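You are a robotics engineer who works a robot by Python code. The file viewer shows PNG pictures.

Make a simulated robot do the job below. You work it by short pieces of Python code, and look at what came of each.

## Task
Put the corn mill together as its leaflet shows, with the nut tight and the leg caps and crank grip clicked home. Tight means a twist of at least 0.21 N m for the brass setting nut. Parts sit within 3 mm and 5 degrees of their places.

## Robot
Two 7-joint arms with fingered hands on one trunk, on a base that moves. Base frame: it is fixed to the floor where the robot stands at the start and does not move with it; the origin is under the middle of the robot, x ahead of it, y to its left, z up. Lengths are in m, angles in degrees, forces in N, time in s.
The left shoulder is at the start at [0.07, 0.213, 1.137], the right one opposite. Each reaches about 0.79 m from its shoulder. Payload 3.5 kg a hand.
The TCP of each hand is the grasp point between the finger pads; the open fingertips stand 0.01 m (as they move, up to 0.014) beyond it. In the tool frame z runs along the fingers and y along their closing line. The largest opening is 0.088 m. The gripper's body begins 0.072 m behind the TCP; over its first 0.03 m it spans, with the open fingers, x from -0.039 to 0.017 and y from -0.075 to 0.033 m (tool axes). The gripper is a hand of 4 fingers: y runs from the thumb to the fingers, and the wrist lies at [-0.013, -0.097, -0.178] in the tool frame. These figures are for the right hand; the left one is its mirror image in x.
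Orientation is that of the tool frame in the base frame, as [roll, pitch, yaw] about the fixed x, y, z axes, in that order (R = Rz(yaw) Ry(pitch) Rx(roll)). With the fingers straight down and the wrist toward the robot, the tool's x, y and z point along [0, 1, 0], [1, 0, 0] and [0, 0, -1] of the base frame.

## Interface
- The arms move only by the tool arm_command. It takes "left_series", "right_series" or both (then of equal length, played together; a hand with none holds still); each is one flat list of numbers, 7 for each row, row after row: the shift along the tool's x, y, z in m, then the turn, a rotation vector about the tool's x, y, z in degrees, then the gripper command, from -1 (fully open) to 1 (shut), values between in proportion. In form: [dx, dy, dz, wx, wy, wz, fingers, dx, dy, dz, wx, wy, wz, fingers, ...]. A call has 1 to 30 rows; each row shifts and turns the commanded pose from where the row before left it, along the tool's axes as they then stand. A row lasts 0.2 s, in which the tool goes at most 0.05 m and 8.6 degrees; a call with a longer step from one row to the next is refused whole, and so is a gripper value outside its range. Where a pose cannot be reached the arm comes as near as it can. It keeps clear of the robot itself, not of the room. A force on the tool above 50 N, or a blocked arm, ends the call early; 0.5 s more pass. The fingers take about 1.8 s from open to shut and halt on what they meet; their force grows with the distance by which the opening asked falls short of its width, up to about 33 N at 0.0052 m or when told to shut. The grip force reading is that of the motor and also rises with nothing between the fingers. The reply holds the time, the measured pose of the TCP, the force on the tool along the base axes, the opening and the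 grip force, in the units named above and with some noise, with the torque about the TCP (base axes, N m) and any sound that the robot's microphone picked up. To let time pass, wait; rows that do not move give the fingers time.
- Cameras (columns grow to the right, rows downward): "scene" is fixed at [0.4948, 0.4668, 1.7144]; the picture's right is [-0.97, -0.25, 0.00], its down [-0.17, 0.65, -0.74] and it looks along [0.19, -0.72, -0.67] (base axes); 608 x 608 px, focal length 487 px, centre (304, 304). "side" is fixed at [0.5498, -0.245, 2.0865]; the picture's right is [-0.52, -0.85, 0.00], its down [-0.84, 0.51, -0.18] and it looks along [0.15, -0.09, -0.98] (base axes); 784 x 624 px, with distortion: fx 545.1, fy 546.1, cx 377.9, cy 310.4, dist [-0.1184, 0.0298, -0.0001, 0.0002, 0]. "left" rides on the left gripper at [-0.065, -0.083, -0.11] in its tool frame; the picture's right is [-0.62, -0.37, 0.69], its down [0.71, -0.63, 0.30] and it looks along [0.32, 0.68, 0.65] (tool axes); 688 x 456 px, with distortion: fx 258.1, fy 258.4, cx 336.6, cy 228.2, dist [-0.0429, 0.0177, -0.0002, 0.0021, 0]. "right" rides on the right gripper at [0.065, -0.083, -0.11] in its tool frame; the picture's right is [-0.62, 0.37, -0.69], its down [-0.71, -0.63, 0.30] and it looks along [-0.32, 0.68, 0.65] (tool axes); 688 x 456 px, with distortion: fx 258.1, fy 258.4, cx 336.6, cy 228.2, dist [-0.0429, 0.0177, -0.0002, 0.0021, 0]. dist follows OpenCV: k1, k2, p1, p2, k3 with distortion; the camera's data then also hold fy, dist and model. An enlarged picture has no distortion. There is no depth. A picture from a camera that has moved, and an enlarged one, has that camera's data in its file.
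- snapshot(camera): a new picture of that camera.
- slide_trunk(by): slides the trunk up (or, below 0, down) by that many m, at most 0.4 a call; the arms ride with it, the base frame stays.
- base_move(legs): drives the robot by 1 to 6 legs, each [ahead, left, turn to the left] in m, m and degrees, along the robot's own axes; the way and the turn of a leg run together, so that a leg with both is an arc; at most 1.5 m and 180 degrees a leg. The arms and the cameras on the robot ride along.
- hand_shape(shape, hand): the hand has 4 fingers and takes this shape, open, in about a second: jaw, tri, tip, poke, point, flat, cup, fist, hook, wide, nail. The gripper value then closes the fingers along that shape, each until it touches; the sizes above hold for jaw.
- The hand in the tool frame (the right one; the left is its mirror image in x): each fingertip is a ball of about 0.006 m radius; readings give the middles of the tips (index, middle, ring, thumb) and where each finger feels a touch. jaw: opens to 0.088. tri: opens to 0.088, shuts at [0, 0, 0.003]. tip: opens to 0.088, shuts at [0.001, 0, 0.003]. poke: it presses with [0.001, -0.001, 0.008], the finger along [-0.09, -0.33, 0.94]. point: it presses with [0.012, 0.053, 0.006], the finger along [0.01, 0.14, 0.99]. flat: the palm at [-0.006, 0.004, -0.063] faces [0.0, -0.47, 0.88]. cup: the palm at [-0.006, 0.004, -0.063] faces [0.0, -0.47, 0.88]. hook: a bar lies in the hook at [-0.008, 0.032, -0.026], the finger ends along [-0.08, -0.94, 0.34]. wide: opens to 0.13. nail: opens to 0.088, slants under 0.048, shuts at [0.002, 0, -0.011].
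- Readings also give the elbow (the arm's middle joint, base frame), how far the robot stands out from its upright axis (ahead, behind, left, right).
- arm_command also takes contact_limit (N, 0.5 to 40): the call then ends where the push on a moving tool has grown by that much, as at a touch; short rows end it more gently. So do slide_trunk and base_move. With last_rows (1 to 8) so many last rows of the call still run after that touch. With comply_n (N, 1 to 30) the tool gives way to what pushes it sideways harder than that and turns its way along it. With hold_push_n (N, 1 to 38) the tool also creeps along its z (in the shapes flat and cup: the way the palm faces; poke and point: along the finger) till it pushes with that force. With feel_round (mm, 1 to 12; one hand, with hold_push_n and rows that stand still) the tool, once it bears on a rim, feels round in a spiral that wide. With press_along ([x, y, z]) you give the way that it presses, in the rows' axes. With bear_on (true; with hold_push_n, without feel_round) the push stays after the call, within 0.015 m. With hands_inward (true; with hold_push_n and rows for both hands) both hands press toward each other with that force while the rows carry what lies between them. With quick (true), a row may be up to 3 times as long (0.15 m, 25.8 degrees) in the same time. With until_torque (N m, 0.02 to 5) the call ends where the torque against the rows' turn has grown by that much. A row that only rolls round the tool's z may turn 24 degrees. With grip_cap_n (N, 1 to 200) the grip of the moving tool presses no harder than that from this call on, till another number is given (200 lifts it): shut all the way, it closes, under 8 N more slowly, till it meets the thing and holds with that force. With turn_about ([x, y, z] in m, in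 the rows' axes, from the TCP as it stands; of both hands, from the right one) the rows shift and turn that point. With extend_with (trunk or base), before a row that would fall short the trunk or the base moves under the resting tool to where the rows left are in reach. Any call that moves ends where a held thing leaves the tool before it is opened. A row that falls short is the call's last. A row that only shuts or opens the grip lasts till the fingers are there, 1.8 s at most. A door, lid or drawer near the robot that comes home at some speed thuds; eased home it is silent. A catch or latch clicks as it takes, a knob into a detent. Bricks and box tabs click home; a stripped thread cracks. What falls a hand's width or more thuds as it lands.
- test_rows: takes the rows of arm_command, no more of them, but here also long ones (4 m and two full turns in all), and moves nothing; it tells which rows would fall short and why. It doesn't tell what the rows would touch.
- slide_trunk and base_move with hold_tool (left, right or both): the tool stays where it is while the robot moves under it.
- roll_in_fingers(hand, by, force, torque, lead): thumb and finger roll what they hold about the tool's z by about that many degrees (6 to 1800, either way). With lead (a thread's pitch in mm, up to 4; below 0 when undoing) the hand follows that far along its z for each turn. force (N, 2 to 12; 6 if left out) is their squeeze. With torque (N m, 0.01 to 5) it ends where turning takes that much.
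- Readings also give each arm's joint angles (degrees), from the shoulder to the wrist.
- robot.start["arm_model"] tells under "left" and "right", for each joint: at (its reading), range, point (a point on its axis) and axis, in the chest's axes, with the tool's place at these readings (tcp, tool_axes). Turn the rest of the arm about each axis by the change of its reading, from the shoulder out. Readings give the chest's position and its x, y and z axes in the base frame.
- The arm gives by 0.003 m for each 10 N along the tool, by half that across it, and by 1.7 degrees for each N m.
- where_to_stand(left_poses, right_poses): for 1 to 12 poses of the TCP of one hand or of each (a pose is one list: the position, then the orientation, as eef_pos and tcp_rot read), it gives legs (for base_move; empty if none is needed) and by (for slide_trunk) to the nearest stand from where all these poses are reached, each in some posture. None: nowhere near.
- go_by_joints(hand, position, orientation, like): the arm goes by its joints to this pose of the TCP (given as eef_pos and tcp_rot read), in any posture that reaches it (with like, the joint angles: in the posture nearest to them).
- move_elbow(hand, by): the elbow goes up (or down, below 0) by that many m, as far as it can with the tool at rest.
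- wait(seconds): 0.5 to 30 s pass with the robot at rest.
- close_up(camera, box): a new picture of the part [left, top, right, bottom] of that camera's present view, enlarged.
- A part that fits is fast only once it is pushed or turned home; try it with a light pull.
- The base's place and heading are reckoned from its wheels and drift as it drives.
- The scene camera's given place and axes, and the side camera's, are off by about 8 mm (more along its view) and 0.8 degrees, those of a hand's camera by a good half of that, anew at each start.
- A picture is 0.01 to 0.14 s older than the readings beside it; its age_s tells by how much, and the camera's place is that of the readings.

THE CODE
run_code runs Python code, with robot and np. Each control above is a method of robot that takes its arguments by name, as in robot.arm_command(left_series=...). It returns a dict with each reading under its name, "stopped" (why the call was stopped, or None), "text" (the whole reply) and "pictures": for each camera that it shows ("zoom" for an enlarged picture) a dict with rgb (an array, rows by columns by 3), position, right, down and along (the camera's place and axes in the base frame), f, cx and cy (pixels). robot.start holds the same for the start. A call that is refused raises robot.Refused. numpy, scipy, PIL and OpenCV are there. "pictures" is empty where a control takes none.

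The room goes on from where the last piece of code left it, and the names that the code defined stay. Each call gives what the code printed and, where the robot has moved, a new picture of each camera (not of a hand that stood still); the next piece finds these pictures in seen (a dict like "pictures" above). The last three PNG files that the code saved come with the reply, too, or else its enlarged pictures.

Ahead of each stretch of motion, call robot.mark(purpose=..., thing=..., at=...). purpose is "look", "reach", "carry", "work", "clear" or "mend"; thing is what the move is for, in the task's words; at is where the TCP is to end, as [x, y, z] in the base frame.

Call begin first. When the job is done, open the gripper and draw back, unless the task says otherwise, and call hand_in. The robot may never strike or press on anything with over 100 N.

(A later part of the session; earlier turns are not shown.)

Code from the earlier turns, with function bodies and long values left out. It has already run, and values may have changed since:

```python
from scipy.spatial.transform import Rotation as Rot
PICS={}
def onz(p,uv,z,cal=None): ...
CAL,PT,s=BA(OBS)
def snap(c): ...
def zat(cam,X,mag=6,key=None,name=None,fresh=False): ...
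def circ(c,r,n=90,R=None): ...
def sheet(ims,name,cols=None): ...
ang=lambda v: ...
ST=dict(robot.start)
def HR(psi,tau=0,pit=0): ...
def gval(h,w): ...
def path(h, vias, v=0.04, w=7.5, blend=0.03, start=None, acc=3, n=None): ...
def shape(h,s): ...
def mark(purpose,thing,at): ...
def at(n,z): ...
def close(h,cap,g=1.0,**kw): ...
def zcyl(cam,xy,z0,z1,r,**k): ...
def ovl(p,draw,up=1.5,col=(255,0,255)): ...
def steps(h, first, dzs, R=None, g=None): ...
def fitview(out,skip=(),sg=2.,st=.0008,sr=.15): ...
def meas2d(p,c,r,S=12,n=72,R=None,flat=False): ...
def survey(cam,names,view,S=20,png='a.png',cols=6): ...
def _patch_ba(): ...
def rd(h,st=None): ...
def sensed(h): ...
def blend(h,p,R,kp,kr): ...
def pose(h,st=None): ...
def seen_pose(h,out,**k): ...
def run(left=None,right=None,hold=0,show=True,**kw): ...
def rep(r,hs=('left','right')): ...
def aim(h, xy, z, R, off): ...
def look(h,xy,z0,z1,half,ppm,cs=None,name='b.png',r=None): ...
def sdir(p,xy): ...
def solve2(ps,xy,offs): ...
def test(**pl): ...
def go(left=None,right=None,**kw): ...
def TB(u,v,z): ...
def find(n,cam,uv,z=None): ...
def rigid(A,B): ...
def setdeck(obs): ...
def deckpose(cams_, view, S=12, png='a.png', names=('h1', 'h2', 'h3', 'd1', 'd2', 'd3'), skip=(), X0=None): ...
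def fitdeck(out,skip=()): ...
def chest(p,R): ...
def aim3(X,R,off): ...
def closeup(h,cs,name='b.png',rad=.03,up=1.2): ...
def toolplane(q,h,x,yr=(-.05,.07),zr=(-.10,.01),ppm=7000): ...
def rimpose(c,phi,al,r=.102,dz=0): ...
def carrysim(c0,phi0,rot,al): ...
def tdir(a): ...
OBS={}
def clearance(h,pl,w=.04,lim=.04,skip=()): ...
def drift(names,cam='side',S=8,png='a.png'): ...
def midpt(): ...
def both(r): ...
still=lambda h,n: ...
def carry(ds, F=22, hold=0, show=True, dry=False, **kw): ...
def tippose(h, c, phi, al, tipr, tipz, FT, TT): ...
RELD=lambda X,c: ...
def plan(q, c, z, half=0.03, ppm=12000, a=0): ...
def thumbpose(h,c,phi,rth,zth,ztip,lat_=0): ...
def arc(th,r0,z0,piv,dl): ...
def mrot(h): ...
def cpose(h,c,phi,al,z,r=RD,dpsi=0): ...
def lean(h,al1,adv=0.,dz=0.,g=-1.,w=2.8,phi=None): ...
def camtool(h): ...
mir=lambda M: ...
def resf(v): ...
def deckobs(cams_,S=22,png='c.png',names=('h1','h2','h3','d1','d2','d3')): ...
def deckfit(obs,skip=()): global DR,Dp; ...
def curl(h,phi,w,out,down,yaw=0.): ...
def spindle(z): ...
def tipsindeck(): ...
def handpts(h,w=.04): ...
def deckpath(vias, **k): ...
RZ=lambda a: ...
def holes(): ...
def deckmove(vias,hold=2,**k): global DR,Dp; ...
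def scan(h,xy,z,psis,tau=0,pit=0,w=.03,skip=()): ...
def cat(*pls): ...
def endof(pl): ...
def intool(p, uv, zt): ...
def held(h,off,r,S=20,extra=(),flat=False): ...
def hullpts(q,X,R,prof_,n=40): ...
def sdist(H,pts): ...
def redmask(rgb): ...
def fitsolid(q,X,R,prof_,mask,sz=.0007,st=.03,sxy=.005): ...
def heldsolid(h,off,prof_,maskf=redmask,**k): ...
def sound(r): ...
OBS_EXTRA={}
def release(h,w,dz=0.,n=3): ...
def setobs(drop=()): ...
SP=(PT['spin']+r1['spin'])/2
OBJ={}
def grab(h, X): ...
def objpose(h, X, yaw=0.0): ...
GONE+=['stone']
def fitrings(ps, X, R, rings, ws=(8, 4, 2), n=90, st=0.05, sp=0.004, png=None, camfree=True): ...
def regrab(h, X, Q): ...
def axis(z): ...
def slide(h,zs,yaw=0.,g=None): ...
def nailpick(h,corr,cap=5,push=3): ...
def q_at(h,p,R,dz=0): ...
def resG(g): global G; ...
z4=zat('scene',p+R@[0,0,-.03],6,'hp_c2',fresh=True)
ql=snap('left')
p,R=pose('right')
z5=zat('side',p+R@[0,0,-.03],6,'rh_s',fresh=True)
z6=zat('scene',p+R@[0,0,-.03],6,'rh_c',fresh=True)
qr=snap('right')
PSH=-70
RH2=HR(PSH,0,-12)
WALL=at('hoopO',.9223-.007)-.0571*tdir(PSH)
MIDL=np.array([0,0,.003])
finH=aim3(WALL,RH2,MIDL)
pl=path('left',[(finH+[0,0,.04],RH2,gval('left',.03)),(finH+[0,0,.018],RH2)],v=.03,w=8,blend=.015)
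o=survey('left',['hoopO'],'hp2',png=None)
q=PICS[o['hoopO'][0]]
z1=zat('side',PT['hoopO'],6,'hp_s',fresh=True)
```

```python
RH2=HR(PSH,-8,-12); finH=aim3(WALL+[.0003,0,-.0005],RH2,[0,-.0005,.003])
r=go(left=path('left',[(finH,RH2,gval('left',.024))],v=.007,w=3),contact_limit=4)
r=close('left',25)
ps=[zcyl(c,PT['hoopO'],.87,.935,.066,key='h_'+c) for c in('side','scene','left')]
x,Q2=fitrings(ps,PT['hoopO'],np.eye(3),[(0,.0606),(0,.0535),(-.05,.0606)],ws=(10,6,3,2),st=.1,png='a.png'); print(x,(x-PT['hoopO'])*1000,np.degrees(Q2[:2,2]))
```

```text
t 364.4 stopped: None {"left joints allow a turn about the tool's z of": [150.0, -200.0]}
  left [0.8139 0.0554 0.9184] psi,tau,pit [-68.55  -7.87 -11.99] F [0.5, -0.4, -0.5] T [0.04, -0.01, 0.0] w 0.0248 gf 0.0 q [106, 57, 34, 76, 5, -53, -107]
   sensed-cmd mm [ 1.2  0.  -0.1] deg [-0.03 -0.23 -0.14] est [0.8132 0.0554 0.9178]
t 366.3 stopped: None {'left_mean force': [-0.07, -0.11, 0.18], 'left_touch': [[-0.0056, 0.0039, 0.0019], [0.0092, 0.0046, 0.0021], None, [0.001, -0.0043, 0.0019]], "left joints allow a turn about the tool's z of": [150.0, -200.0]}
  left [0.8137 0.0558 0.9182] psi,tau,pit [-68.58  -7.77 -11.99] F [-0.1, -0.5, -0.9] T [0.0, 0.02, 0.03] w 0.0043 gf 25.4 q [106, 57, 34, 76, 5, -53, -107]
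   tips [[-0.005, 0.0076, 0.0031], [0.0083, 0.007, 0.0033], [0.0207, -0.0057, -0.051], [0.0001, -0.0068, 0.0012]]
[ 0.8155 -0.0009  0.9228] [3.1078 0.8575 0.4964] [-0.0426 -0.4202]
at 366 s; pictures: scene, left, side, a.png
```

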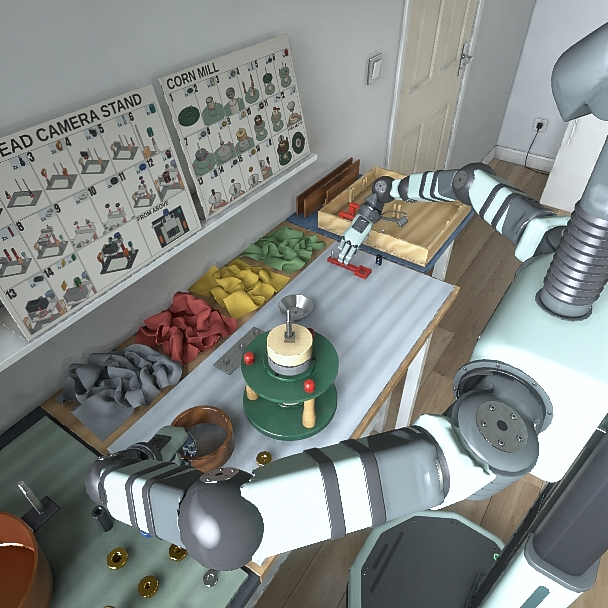

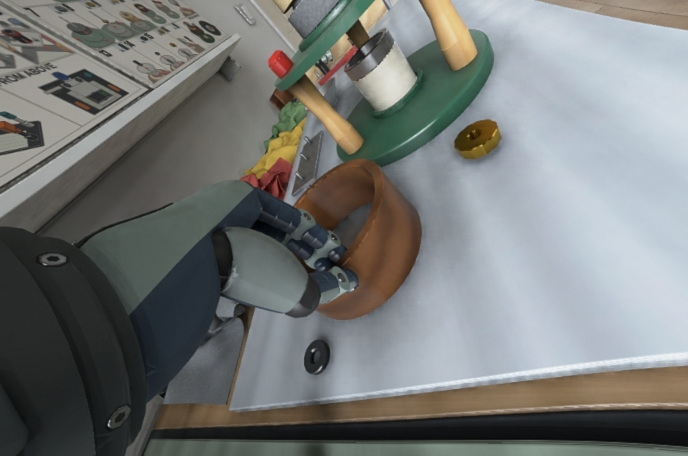

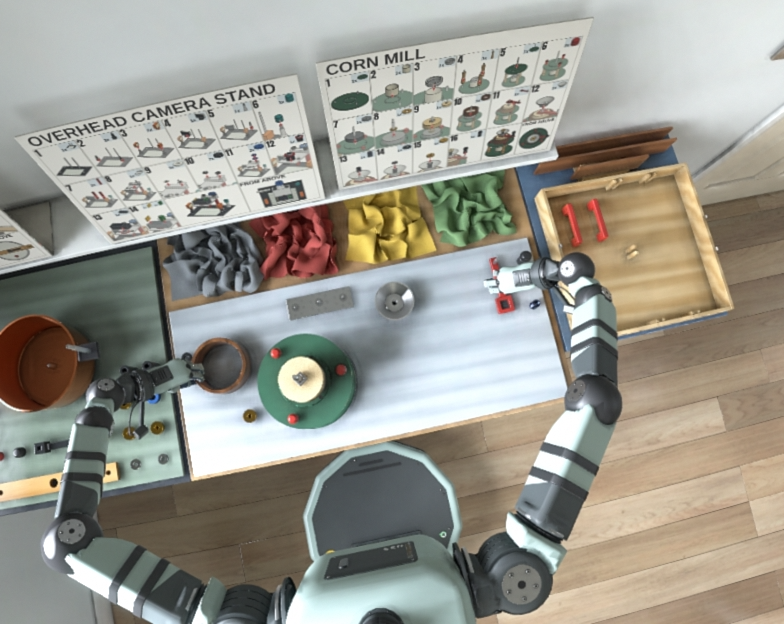

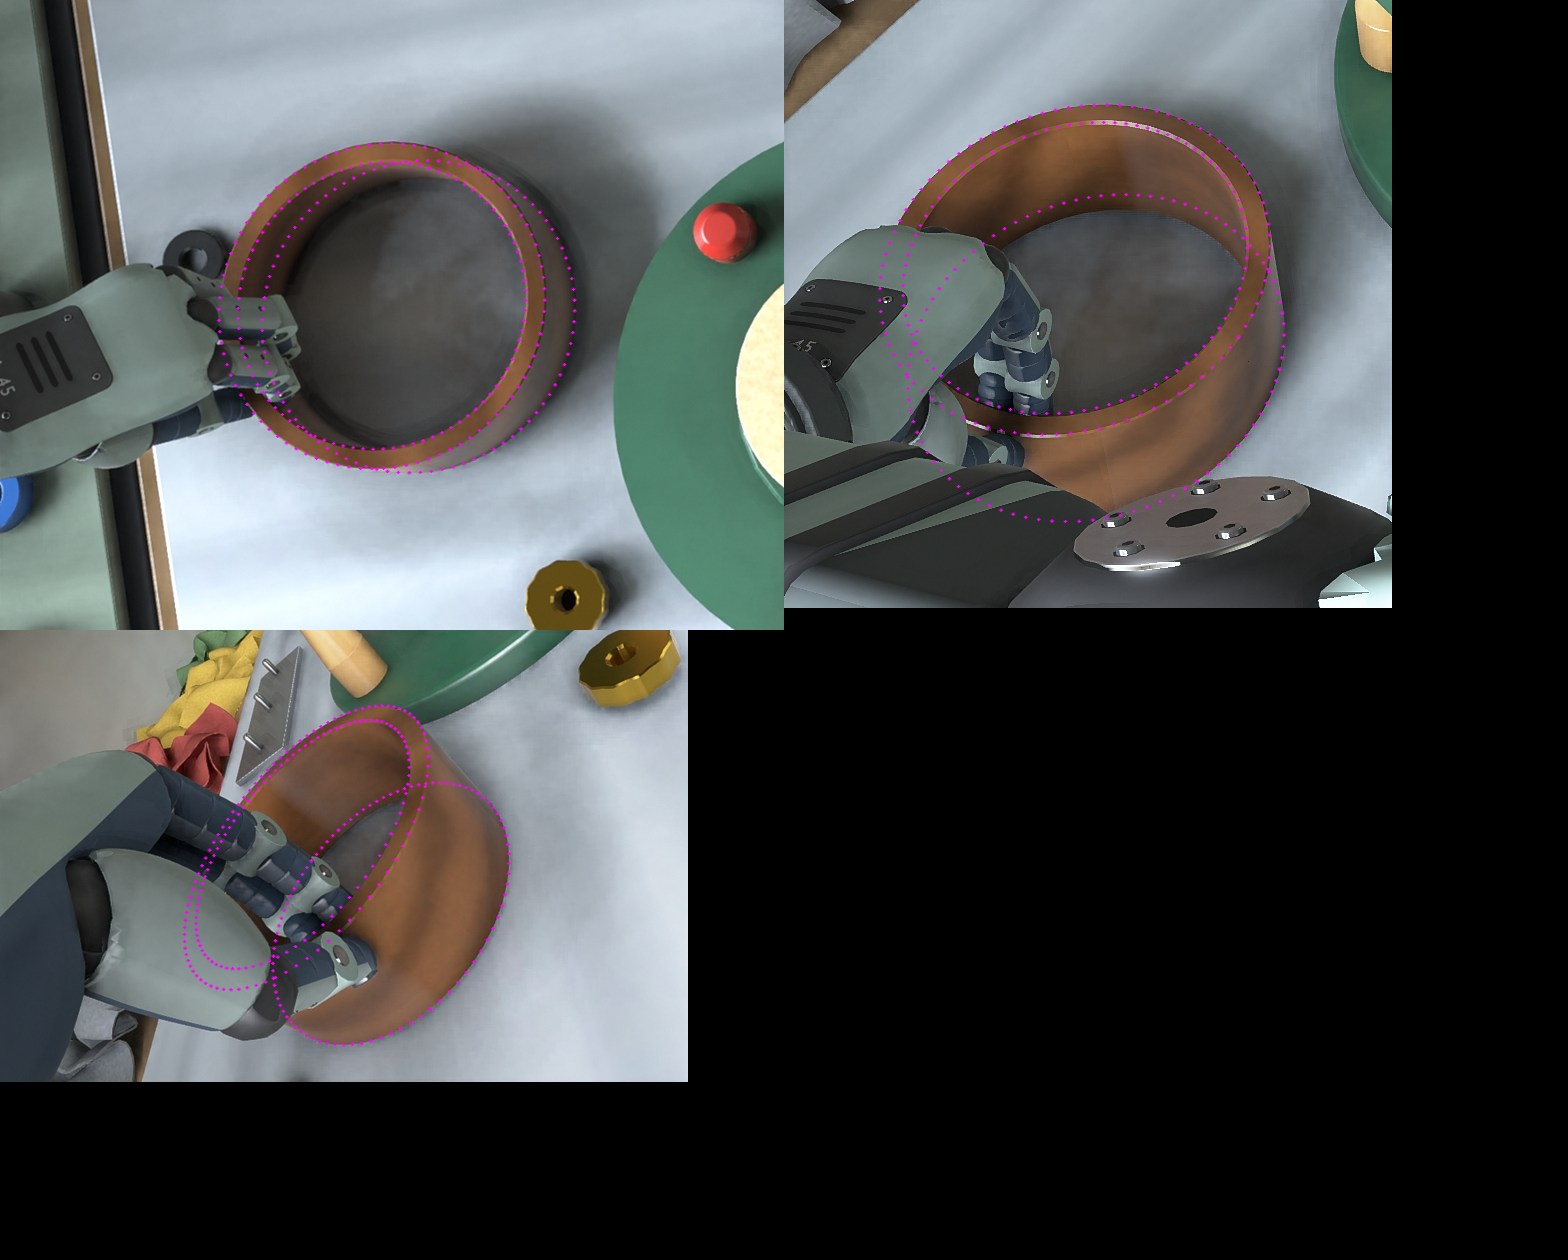

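```python
grab('left',x); GONE.append('hoop'); setobs(); OBS.pop('runner',None); OBS.pop('hoop',None)
mark('carry','hoop',objpose('left',at(SP,1.062))[0])
p,R=pose('left')
r=go(left=steps('left',p+[0,0,.003],[-.006,-.010,-.014]))
q=zcyl('side',x,.89,.97,.066); X=pose('left')[0]+pose('left')[1]@OBJ['left'][0]
ps=[zcyl(c,X,X[2]-.055,X[2]+.01,.066,key='h_'+c) for c in('side','scene','left')]
x,Q2=fitrings(ps,X,np.eye(3),[(0,.0606),(0,.0535),(-.05,.0606)],ws=(12,8,4,2),st=.1,png='a.png'); print(x,(x-X)*1000,np.degrees(Q2[:2,2]))
tch=r['left_touch']
if tch[0] and tch[1] and tch[3] and np.degrees(np.hypot(*Q2[:2,2]))<5:
    regrab('left',x,Rot.from_rotvec(np.cross([0,0,1],Q2[:,2])).as_matrix())
    d=(x-at(SP,x[2])); d/=np.linalg.norm(d)
    pl=path('left',[objpose('left',at(x,1.13)-d*.01),objpose('left',at(SP,1.215)+d*.11),objpose('left',at(SP,1.21)),objpose('left',axis(1.122))],v=.035,blend=.04)
    # lowest hoop bottom while its wall is near the spindle
    lo=[(np.linalg.norm((P+R_@OBJ['left'][0]-SP)[:2]).round(3),round((P+R_@OBJ['left'][0])[2]-.05,3)) for P,R_,g in pl[0]]; print(lo)
    r=go(left=pl)
    p,R=pose('left'); X=p+R@OBJ['left'][0]; Q=R@OBJ['left'][1]
    ps=[zcyl(c,X,X[2]-.055,X[2]+.01,.066,key='h_'+c) for c in('side','scene','left','right')][:3]
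    x,Q2=fitrings(ps,X,Q,[(0,.0606),(0,.0535),(-.05,.0606)],ws=(12,8,4,2),st=.1,png='a.png'); print(x,(x-X)*1000,np.degrees(Q2[:2,2]))
```

```text
in tool [ 1.4 56.3  6.6]
t 367.6 stopped: None {'left_touch': [[-0.0077, 0.0038, 0.0031], [0.0081, 0.0039, 0.0022], None, [-0.0001, -0.0035, 0.0018]], "left joints allow a turn about the tool's z of": [150.0, -200.0]}
  left [0.8122 0.0536 0.9502] psi,tau,pit [-68.49  -7.77 -11.89] F [-1.1, 0.2, -0.7] T [0.05, -0.01, 0.02] w 0.0026 gf 24.5 q [113, 58, 32, 79, 8, -53, -106]
   sensed-cmd mm [-0.2 -0.9 -0.9] deg [ 0.07 -0.24  0.04] est [0.8131 0.0552 0.9505]
[ 0.8115 -0.0026  0.9505] [-3.9641 -1.3756 -5.0649] [-0.3797 -4.5396]
[(np.float64(0.198), np.float64(0.912)), (np.float64(0.197), np.float64(0.935)), (np.float64(0.195), np.float64(0.969)), (np.float64(0.193), np.float64(1.003)), (np.float64(0.191), np.float64(1.037)), (np.float64(0.185), np.float64(1.071)), (np.float64(0.169), np.float64(1.1)), (np.float64(0.147), np.float64(1.125)), (np.float64(0.123), np.float64(1.148)), (np.float64(0.093), np.float64(1.161)), (np.float64(0.06), np.float64(1.163)), (np.float64(0.026), np.float64(1.16)), (np.float64(0.003), np.float64(1.138)), (np.float64(0.0), np.float64(1.105)), (np.float64(0.0), np.float64(1.083)), (np.float64(0.0), np.float64(1.072))]
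t 371.7 stopped: None {'left_touch': [[-0.0064, 0.0029, 0.0013], [0.0069, 0.0036, 0.002], None, [0.0007, -0.0041, 0.0019]], "left joints allow a turn about the tool's z of": [150.0, -260.0]}
  left [ 0.6798 -0.0935  1.1183] psi,tau,pit [-68.11  -8.44 -16.33] F [0.0, 0.3, -0.5] T [0.07, 0.0, -0.02] w 0.0022 gf 24.9 q [140, 61, 44, 120, 20, -30, -78]
   sensed-cmd mm [-1.2 -0.1  0.2] deg [ 0.15 -0.1   0.19] est [ 0.6813 -0.0947  1.1176]
[ 0.677  -0.1515  1.1224] [-2.7509  0.8329  0.3994] [-0.6498  0.9322]
at 372 s; pictures: scene, left, side, a.png
```

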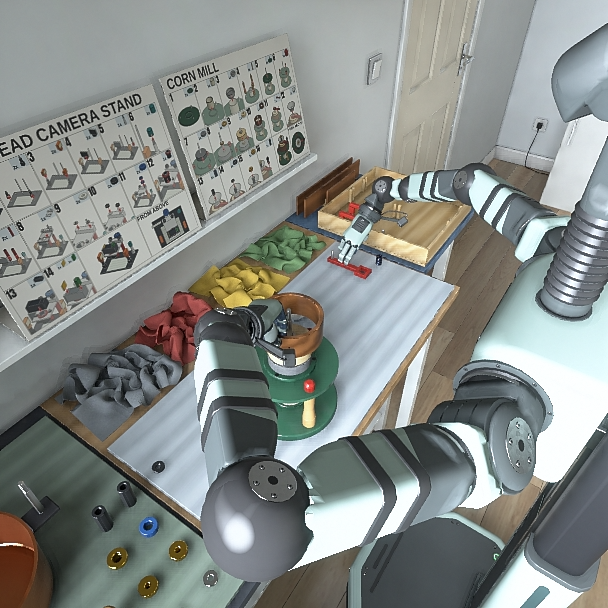

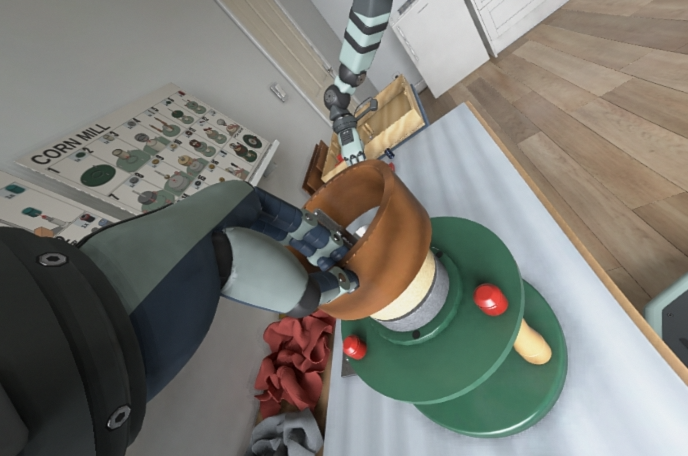

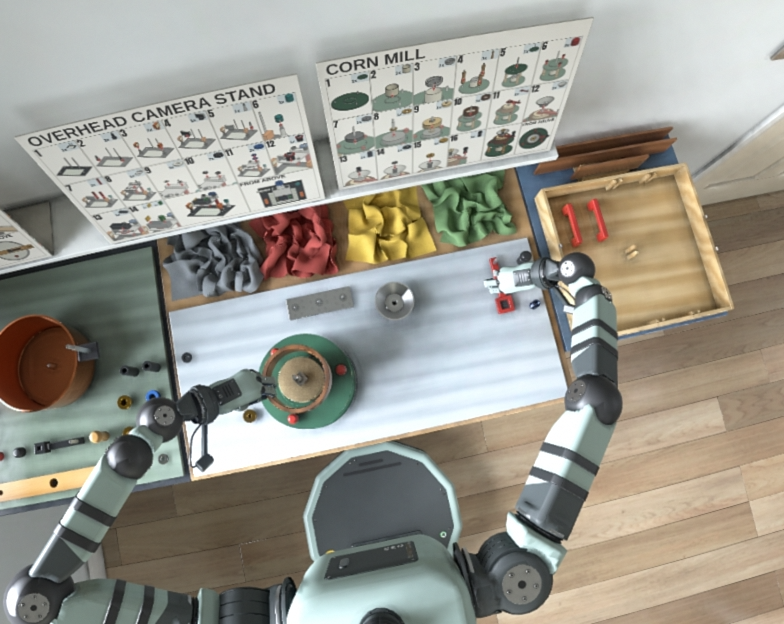

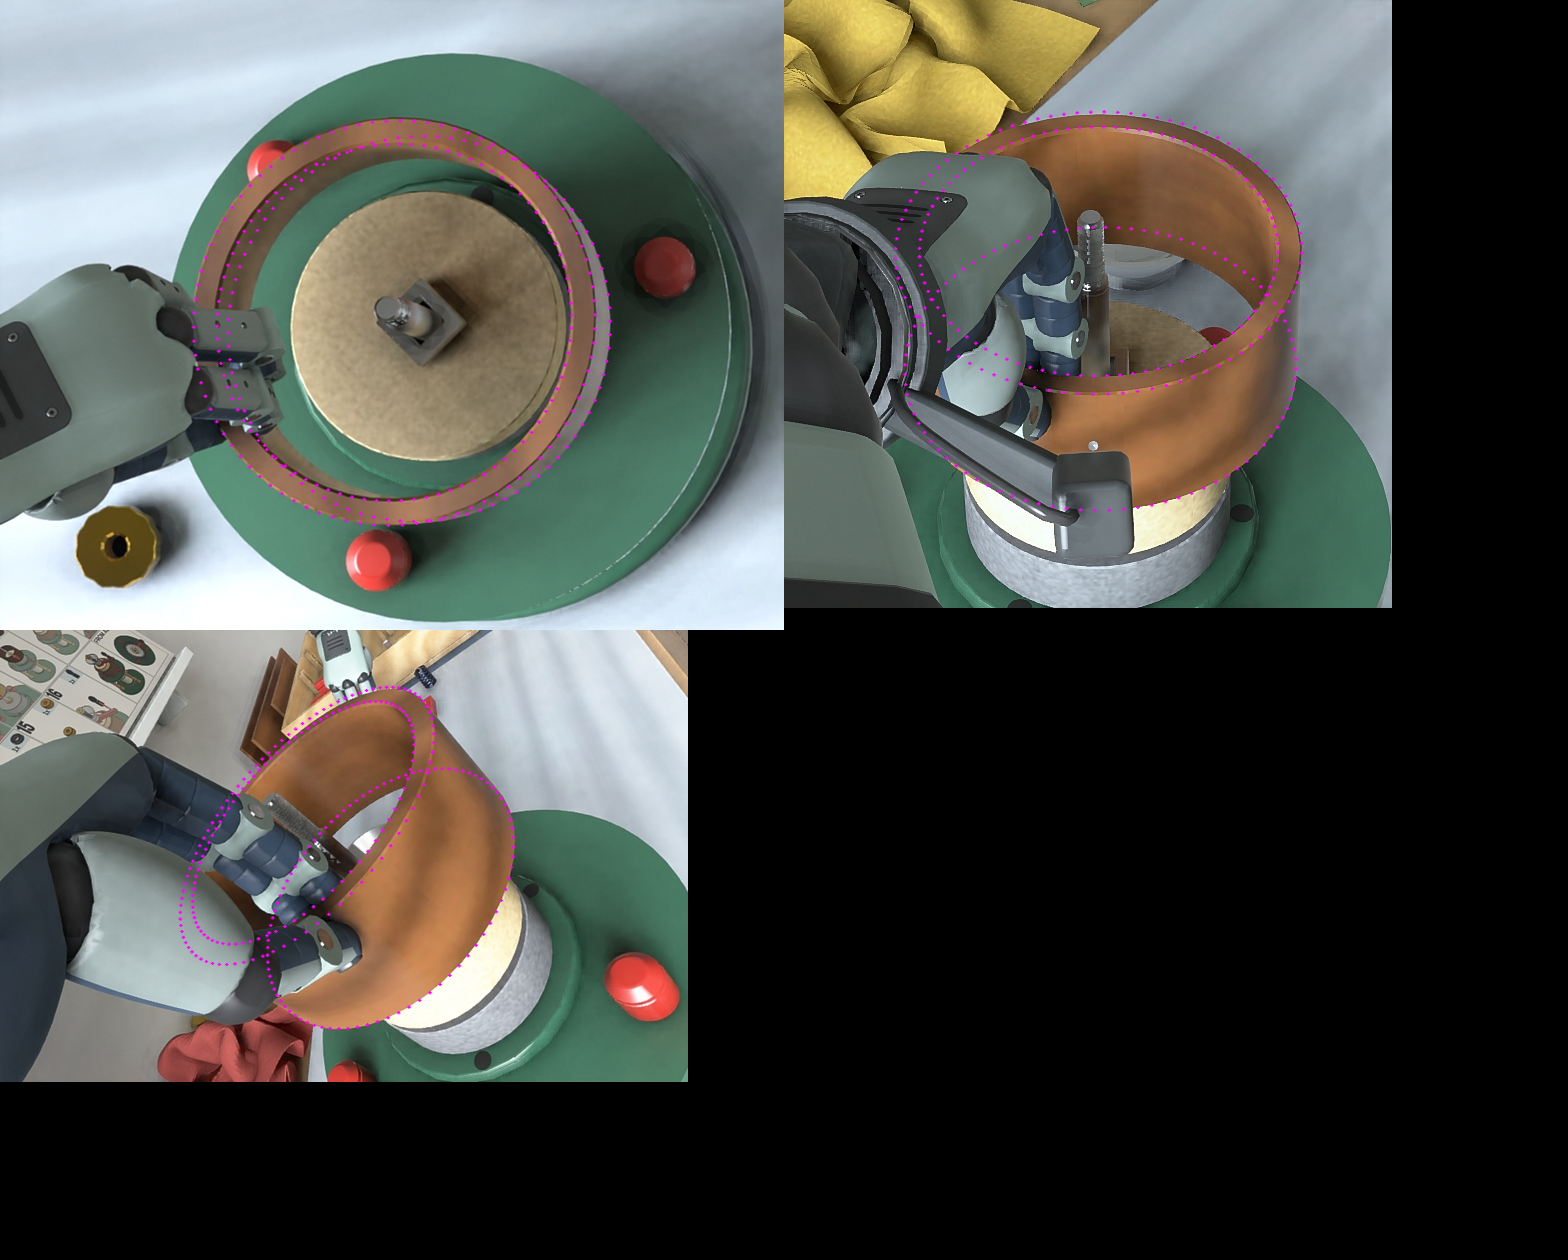

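```python
RINGH=[(0,.0606),(0,.0535),(-.05,.0606),(-.05,.0535)]
for a in(-2,-1,0,1):
  for sel in([0,1],[0,1,2]):
    Qi=Rot.from_rotvec([np.radians(-a),0,0]).as_matrix()
    x_,Q_=fitrings([ps[i] for i in sel],x+[0,0,a*.001],Qi,RINGH,ws=(8,5,3,2),st=.1); print(a,sel,((x_-axis(1.122))*1000).round(1),np.degrees(Q_[:2,2]).round(2))
x_,Q_=fitrings(ps,x+[0,0,-.001],Rot.from_rotvec([np.radians(1),0,0]).as_matrix(),RINGH,ws=(8,5,3,2),st=.1,png='a.png')
```

```text
-2 [0, 1] [-3.2  0.9  0.2] [-0.51  0.78]
-2 [0, 1, 2] [-2.2  1.1 -2.3] [-0.48 -1.55]
-1 [0, 1] [-3.2  0.9  0.2] [-0.54  0.79]
-1 [0, 1, 2] [-3.4  0.6  0.6] [-0.66  0.46]
0 [0, 1] [-3.4  0.8  0.6] [-0.67  0.56]
0 [0, 1, 2] [-3.4  0.6  0.5] [-0.65  0.46]
1 [0, 1] [-3.4  0.8  0.6] [-0.67  0.58]
1 [0, 1, 2] [-3.4  0.6  0.5] [-0.64  0.45]
at 372 s; pictures: a.png
```

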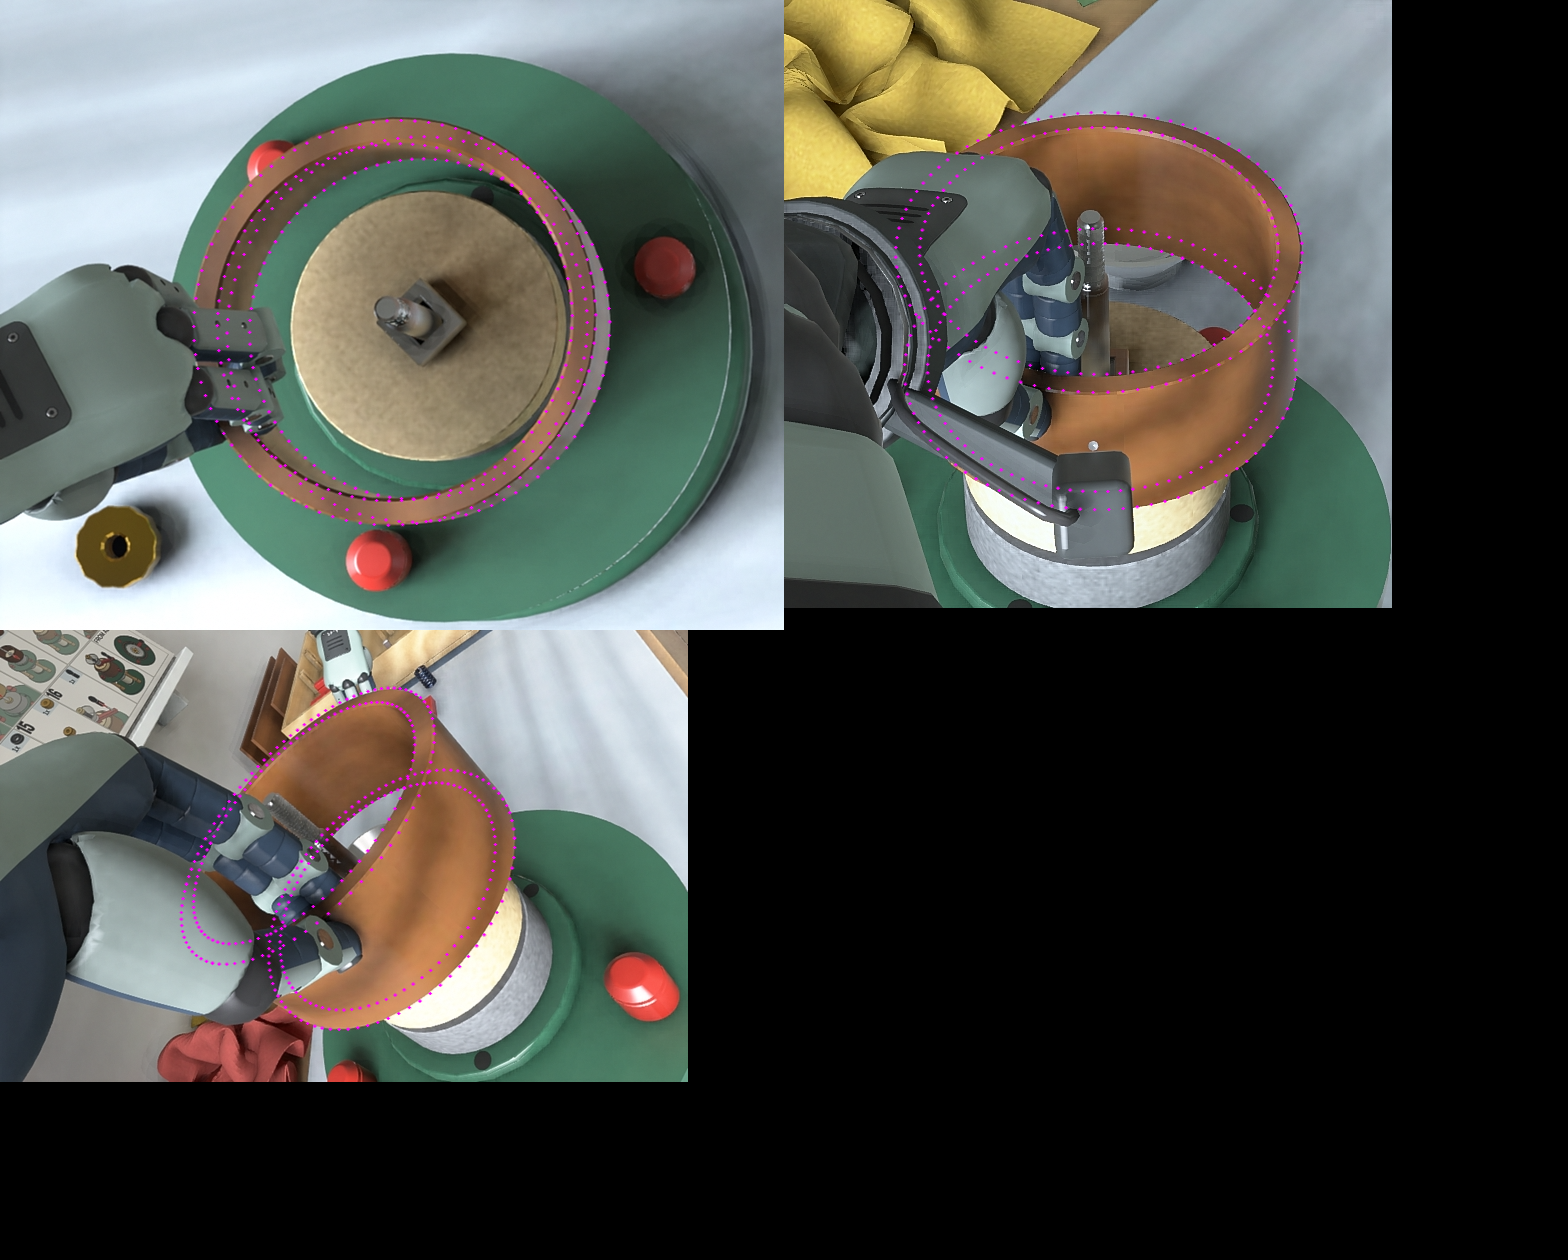

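```python
RINGH=[(-.0005,.0606),(-.0005,.0535),(-.0485,.061),(-.0485,.053)]
for a in(-3,-2,-1,0,1):
  for sel in([0,1],[0,1,2]):
    Qi=Rot.from_rotvec([np.radians(-a),0,0]).as_matrix()
    x_,Q_=fitrings([ps[i] for i in sel],x+[0,0,a*.001],Qi,RINGH,ws=(8,5,3,2),st=.1); print(a,sel,((x_-axis(1.122))*1000).round(1),np.degrees(Q_[:2,2]).round(2))
x_,Q_=fitrings(ps,x+[0,0,-.002],Rot.from_rotvec([np.radians(2),0,0]).as_matrix(),RINGH,ws=(8,5,3,2),st=.1)
sheet([ovl(q,[circ(x_+Q_@[0,0,dz],rr,60,Q_) for dz,rr in RINGH],1.4) for q in ps[1:]],'a.png',2)
```

```text
-3 [0, 1] [-2.2  1.  -1.6] [-1.36 -2.88]
-3 [0, 1, 2] [-2.1  1.  -2.2] [-0.5  -2.42]
-2 [0, 1] [-3.3  0.7  0.5] [-0.84  0.26]
-2 [0, 1, 2] [-2.7  0.8  0.7] [-0.18  0.17]
-1 [0, 1] [-3.3  0.7  0.6] [-0.79  0.14]
-1 [0, 1, 2] [-3.2  0.7  0.7] [-0.54  0.07]
0 [0, 1] [-3.3  0.7  0.6] [-0.8   0.15]
0 [0, 1, 2] [-3.2  0.7  0.7] [-0.56  0.05]
1 [0, 1] [-3.3  0.7  0.6] [-0.81  0.14]
1 [0, 1, 2] [-3.2  0.7  0.7] [-0.57  0.06]
at 372 s; pictures: a.png
```

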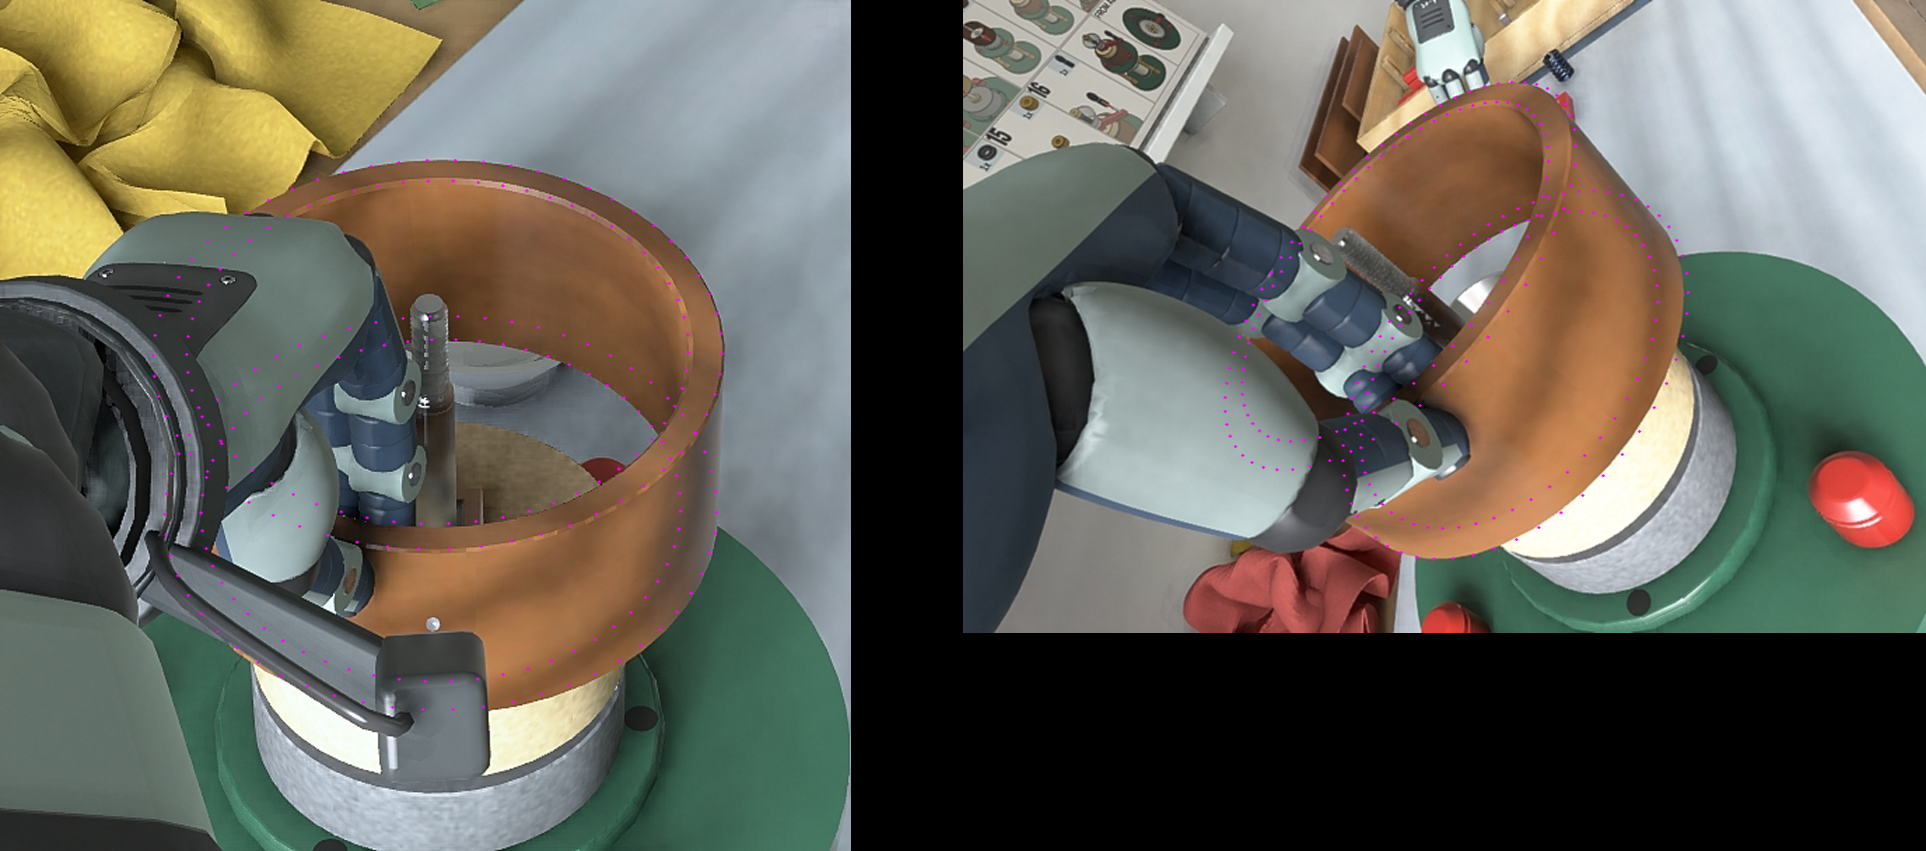

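```python
xh,Qh=axis(1.122)+[-.0032,.0007,.0006],Rot.from_rotvec(np.cross([0,0,1],[np.radians(-.6),np.radians(.1),1])).as_matrix()
regrab('left',xh,Qh)
p,R=pose('left'); e=(p-xh); e[2]=0; e/=np.linalg.norm(e); tng=np.cross(e,[0,0,1.]); print(ang(e))
ZD=.9959; AX=np.array([.6800,-.1526,0])
def hoop_pose(th,dl,lift):
    T=Rot.from_rotvec(tng*np.radians(th)).as_matrix()      # raises the hand's side
    piv=AX+[0,0,ZD+lift]+e*(-.0606+dl); Xc=piv+T@(e*.0606+[0,0,.05]); lp,lR=OBJ['left']; Rt_=T@lR.T
    return Xc-Rt_@lp,Rt_,Xc,T
FS=np.array([(-.005,.0076,.0031,.006),(.0083,.007,.0033,.006),(-.006,.016,-.009,.007),(.010,.019,-.007,.007),(-.007,.028,-.027,.008),(.013,.035,-.027,.008)])
for th,dl,lift in[(8,.001,.003),(9,.001,.003),(10,.001,.003),(11,.0005,.003),(12,.0005,.002),(11,.0005,.004),(12,.001,.001)]:
    P,Rt_,Xc,T=hoop_pose(th,dl,lift); S_=P+FS[:,:3]@Rt_.T; rr=np.linalg.norm((S_-AX)[:,:2],axis=1)
    dfing=(np.hypot(np.maximum(rr-.0425,0),np.maximum(S_[:,2]-1.0575,0))-FS[:,3]); dsp=(rr-FS[:,3]-.005).min()
    E=(circ(AX+[0,0,1.0575],.0425)-Xc)@T; dw=(.053-np.hypot(E[:,0],E[:,1]))[E[:,2]<0].min()
    B=circ(Xc+T@[0,0,-.05],.053,90,T); lowm=B[:,2]<1.0022; db=(np.linalg.norm((B-AX)[:,:2],axis=1)-.051)[lowm].min()
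    print(th,dl,lift,'finger',(dfing[:4]*1000).round(1),'spindle',round(dsp*1000,1),'wall',round(dw*1000,1),'boss',round(db*1000,1),'T',(T@e)[2].round(2))
```

```text
85.82317924482894
8 0.001 0.003 finger [-4.9 -3.8  7.3  3.5] spindle 13.7 wall 4.3 boss 1.1 T 0.14
9 0.001 0.003 finger [-3.1 -4.6  9.   5.1] spindle 12.1 wall 3.6 boss 1.1 T 0.16
10 0.001 0.003 finger [-1.4 -3.5 10.6  6.7] spindle 10.4 wall 2.9 boss 1.1 T 0.17
11 0.0005 0.003 finger [ 0.4 -1.7 12.2  8.3] spindle 8.2 wall 1.7 boss 1.6 T 0.19
12 0.0005 0.002 finger [ 1.1 -1.  12.8  8.9] spindle 6.5 wall 0.9 boss 1.7 T 0.21
11 0.0005 0.004 finger [ 1.4 -0.7 13.2  9.3] spindle 8.2 wall 1.9 boss 1.6 T 0.19
12 0.001 0.001 finger [ 0.1 -2.  11.8  7.9] spindle 7.0 wall 1.1 boss 1.2 T 0.21
at 372 s; pictures: none, as the robot has not moved
```

```python
P,Rt_,Xc,T=hoop_pose(11.5,.0007,.0045)
pl=path('left',[objpose('left',at(AX,1.108)),objpose('left',at(AX,1.090)),(P,Rt_)],v=.005,w=1.5,blend=.006,acc=2); print(len(pl[0]))
r=go(left=pl,contact_limit=3)
p,R=pose('left'); X=p+R@OBJ['left'][0]; Q=R@OBJ['left'][1]
ps=[zcyl(c,X,X[2]-.06,X[2]+.02,.068,key='h_'+c) for c in('side','scene','left')]
x_,Q_=fitrings(ps,X,Q,RINGH,ws=(8,5,3,2),st=.05,png='a.png'); print(x_,(x_-Xc)*1000,np.degrees(Q_[:2,2]),np.degrees(T[:2,2]))
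B=circ(x_+Q_@[0,0,-.05],.053,90,Q_); i=B[:,2].argmin(); print('lowest',B[i,2]-ZD,np.linalg.norm((B[i]-AX)[:2]),'bottom centre',(x_+Q_@[0,0,-.05]-AX)*1000)
```

```text
16
t 375.3 stopped: None {'left_touch': [[-0.0069, 0.0032, 0.0032], [0.0068, 0.0043, 0.0018], None, [-0.0002, -0.0055, 0.0021]], "left joints allow a turn about the tool's z of": [150.0, -190.0]}
  left [ 0.6829 -0.106   1.0679] psi,tau,pit [-68.23  -7.83  -4.85] F [-0.7, 0.4, -0.8] T [0.05, 0.0, -0.01] w 0.0023 gf 24.5 q [134, 50, 44, 117, 23, -26, -78]
   sensed-cmd mm [ 0.6  0.2 -0.1] deg [-0.06 -0.02  0.1 ] est [ 0.6835 -0.1063  1.0679]
[ 0.6823 -0.1625  1.0617] [3.0163 0.5743 0.2241] [ -0.3548 -10.8489] [ -0.832  -11.3926]
lowest 0.006666641248894489 0.0524282063764912 bottom centre [   2.5623   -0.4154 1012.6075]
at 375 s; pictures: scene, left, side, a.png
```

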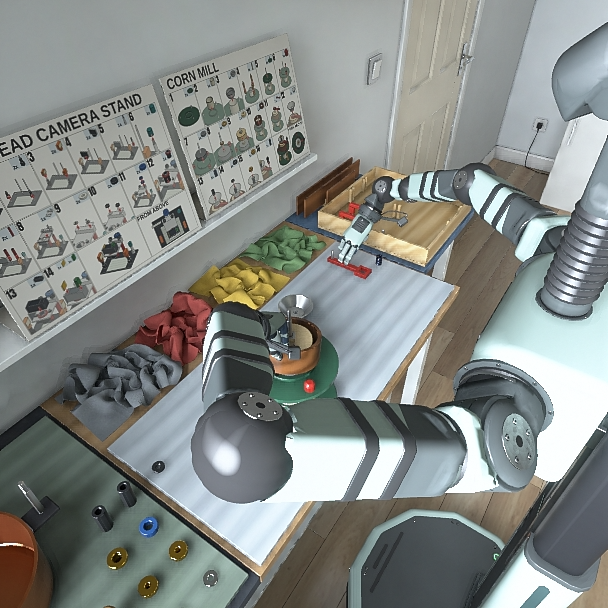

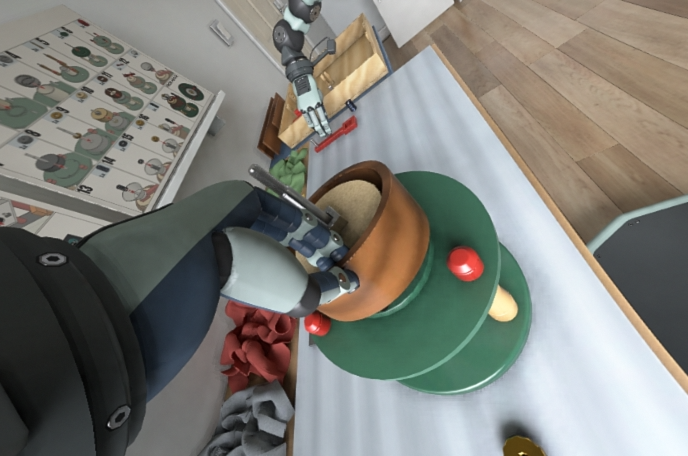

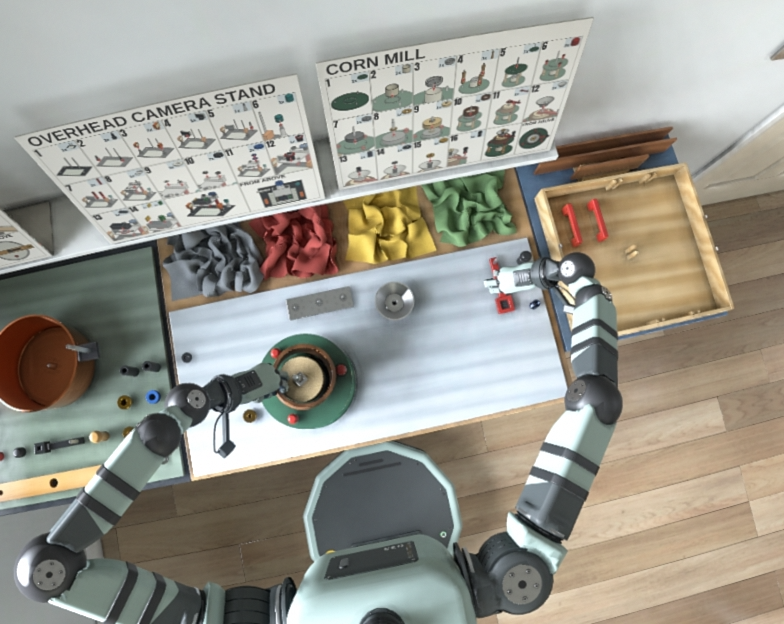

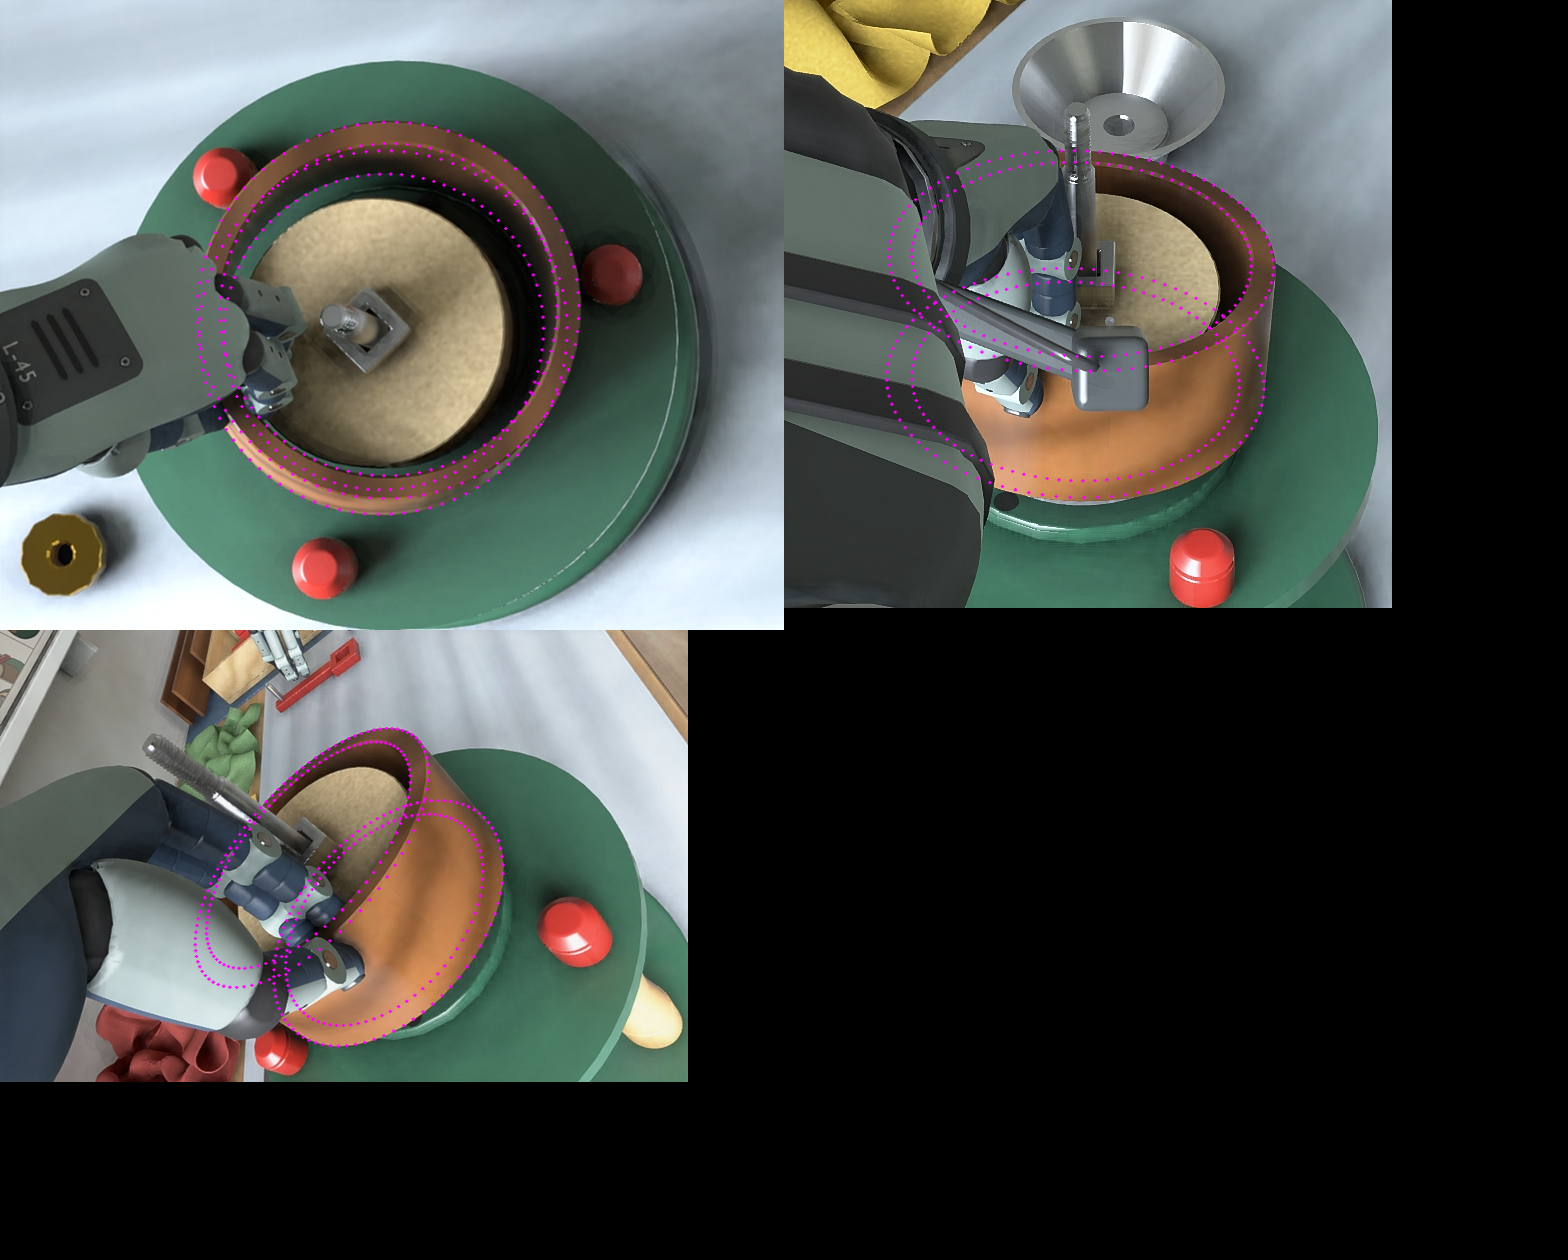

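```python
p,R=pose('left'); T2=Rot.from_rotvec(tng*np.radians(1.3)).as_matrix(); piv=p+R@[0,.004,.003]
P2=piv+T2@(p-piv)+[-.0023,0,-.0005]-e*.0012
r=go(left=path('left',[(P2,T2@R)],v=.002,w=1,acc=1),contact_limit=3)
p,R=pose('left'); X=x_+(P2-pose('left')[0])*0+[-.0023,-.0012,-.002]; Q=T2@Q_
ps=[zcyl(c,X,X[2]-.06,X[2]+.02,.068,key='h_'+c) for c in('side','scene','left')]
x2,Q2=fitrings(ps,X,Q,RINGH,ws=(8,5,3,2),st=.05,png='a.png'); print(x2,np.degrees(Q2[:2,2]))
B=circ(x2+Q2@[0,0,-.05],.053,90,Q2); i=B[:,2].argmin(); bc=(x2+Q2@[0,0,-.05]-AX)*1000; print('lowest',B[i,2]-ZD,np.linalg.norm((B[i]-AX)[:2]),'bottom centre',bc)
if abs(bc[0])<1.5 and B[i,2]-ZD<.0055 and np.linalg.norm((B[i]-AX)[:2])>.0512:
    r=go(left=release('left',.022,0,4)); print(r.get('sound'))
    X=at(AX,ZD+.05); ps=[zcyl(c,X,X[2]-.06,X[2]+.02,.068,key='h_'+c) for c in('side','scene','left')]
    x2,Q2=fitrings(ps,X,np.eye(3),RINGH,ws=(12,8,5,3,2),st=.1,png='a.png'); print('after',(x2-X)*1000,np.degrees(Q2[:2,2]))
```

```text
t 376.0 stopped: None {'left_touch': [[-0.0062, 0.0032, 0.0034], [0.0069, 0.0038, 0.0023], None, [0.0007, -0.0049, 0.0024]], "left joints allow a turn about the tool's z of": [150.0, -190.0]}
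  left [ 0.6821 -0.1074  1.0686] psi,tau,pit [-68.3   -7.62  -3.77] F [-0.2, 0.4, -1.4] T [0.03, -0.01, -0.02] w 0.0023 gf 25.3 q [134, 49, 44, 117, 24, -26, -77]
   sensed-cmd mm [ 1.1  0.  -0.1] deg [-0.24 -0.06  0.06] est [ 0.6815 -0.1075  1.0675]
[ 0.6811 -0.1633  1.0597] [ -0.4445 -11.7813]
lowest 0.003994558532714798 0.052296631971796445 bottom centre [   1.5139   -0.4618 1010.8003]
at 376 s; pictures: scene, side, a.png
```

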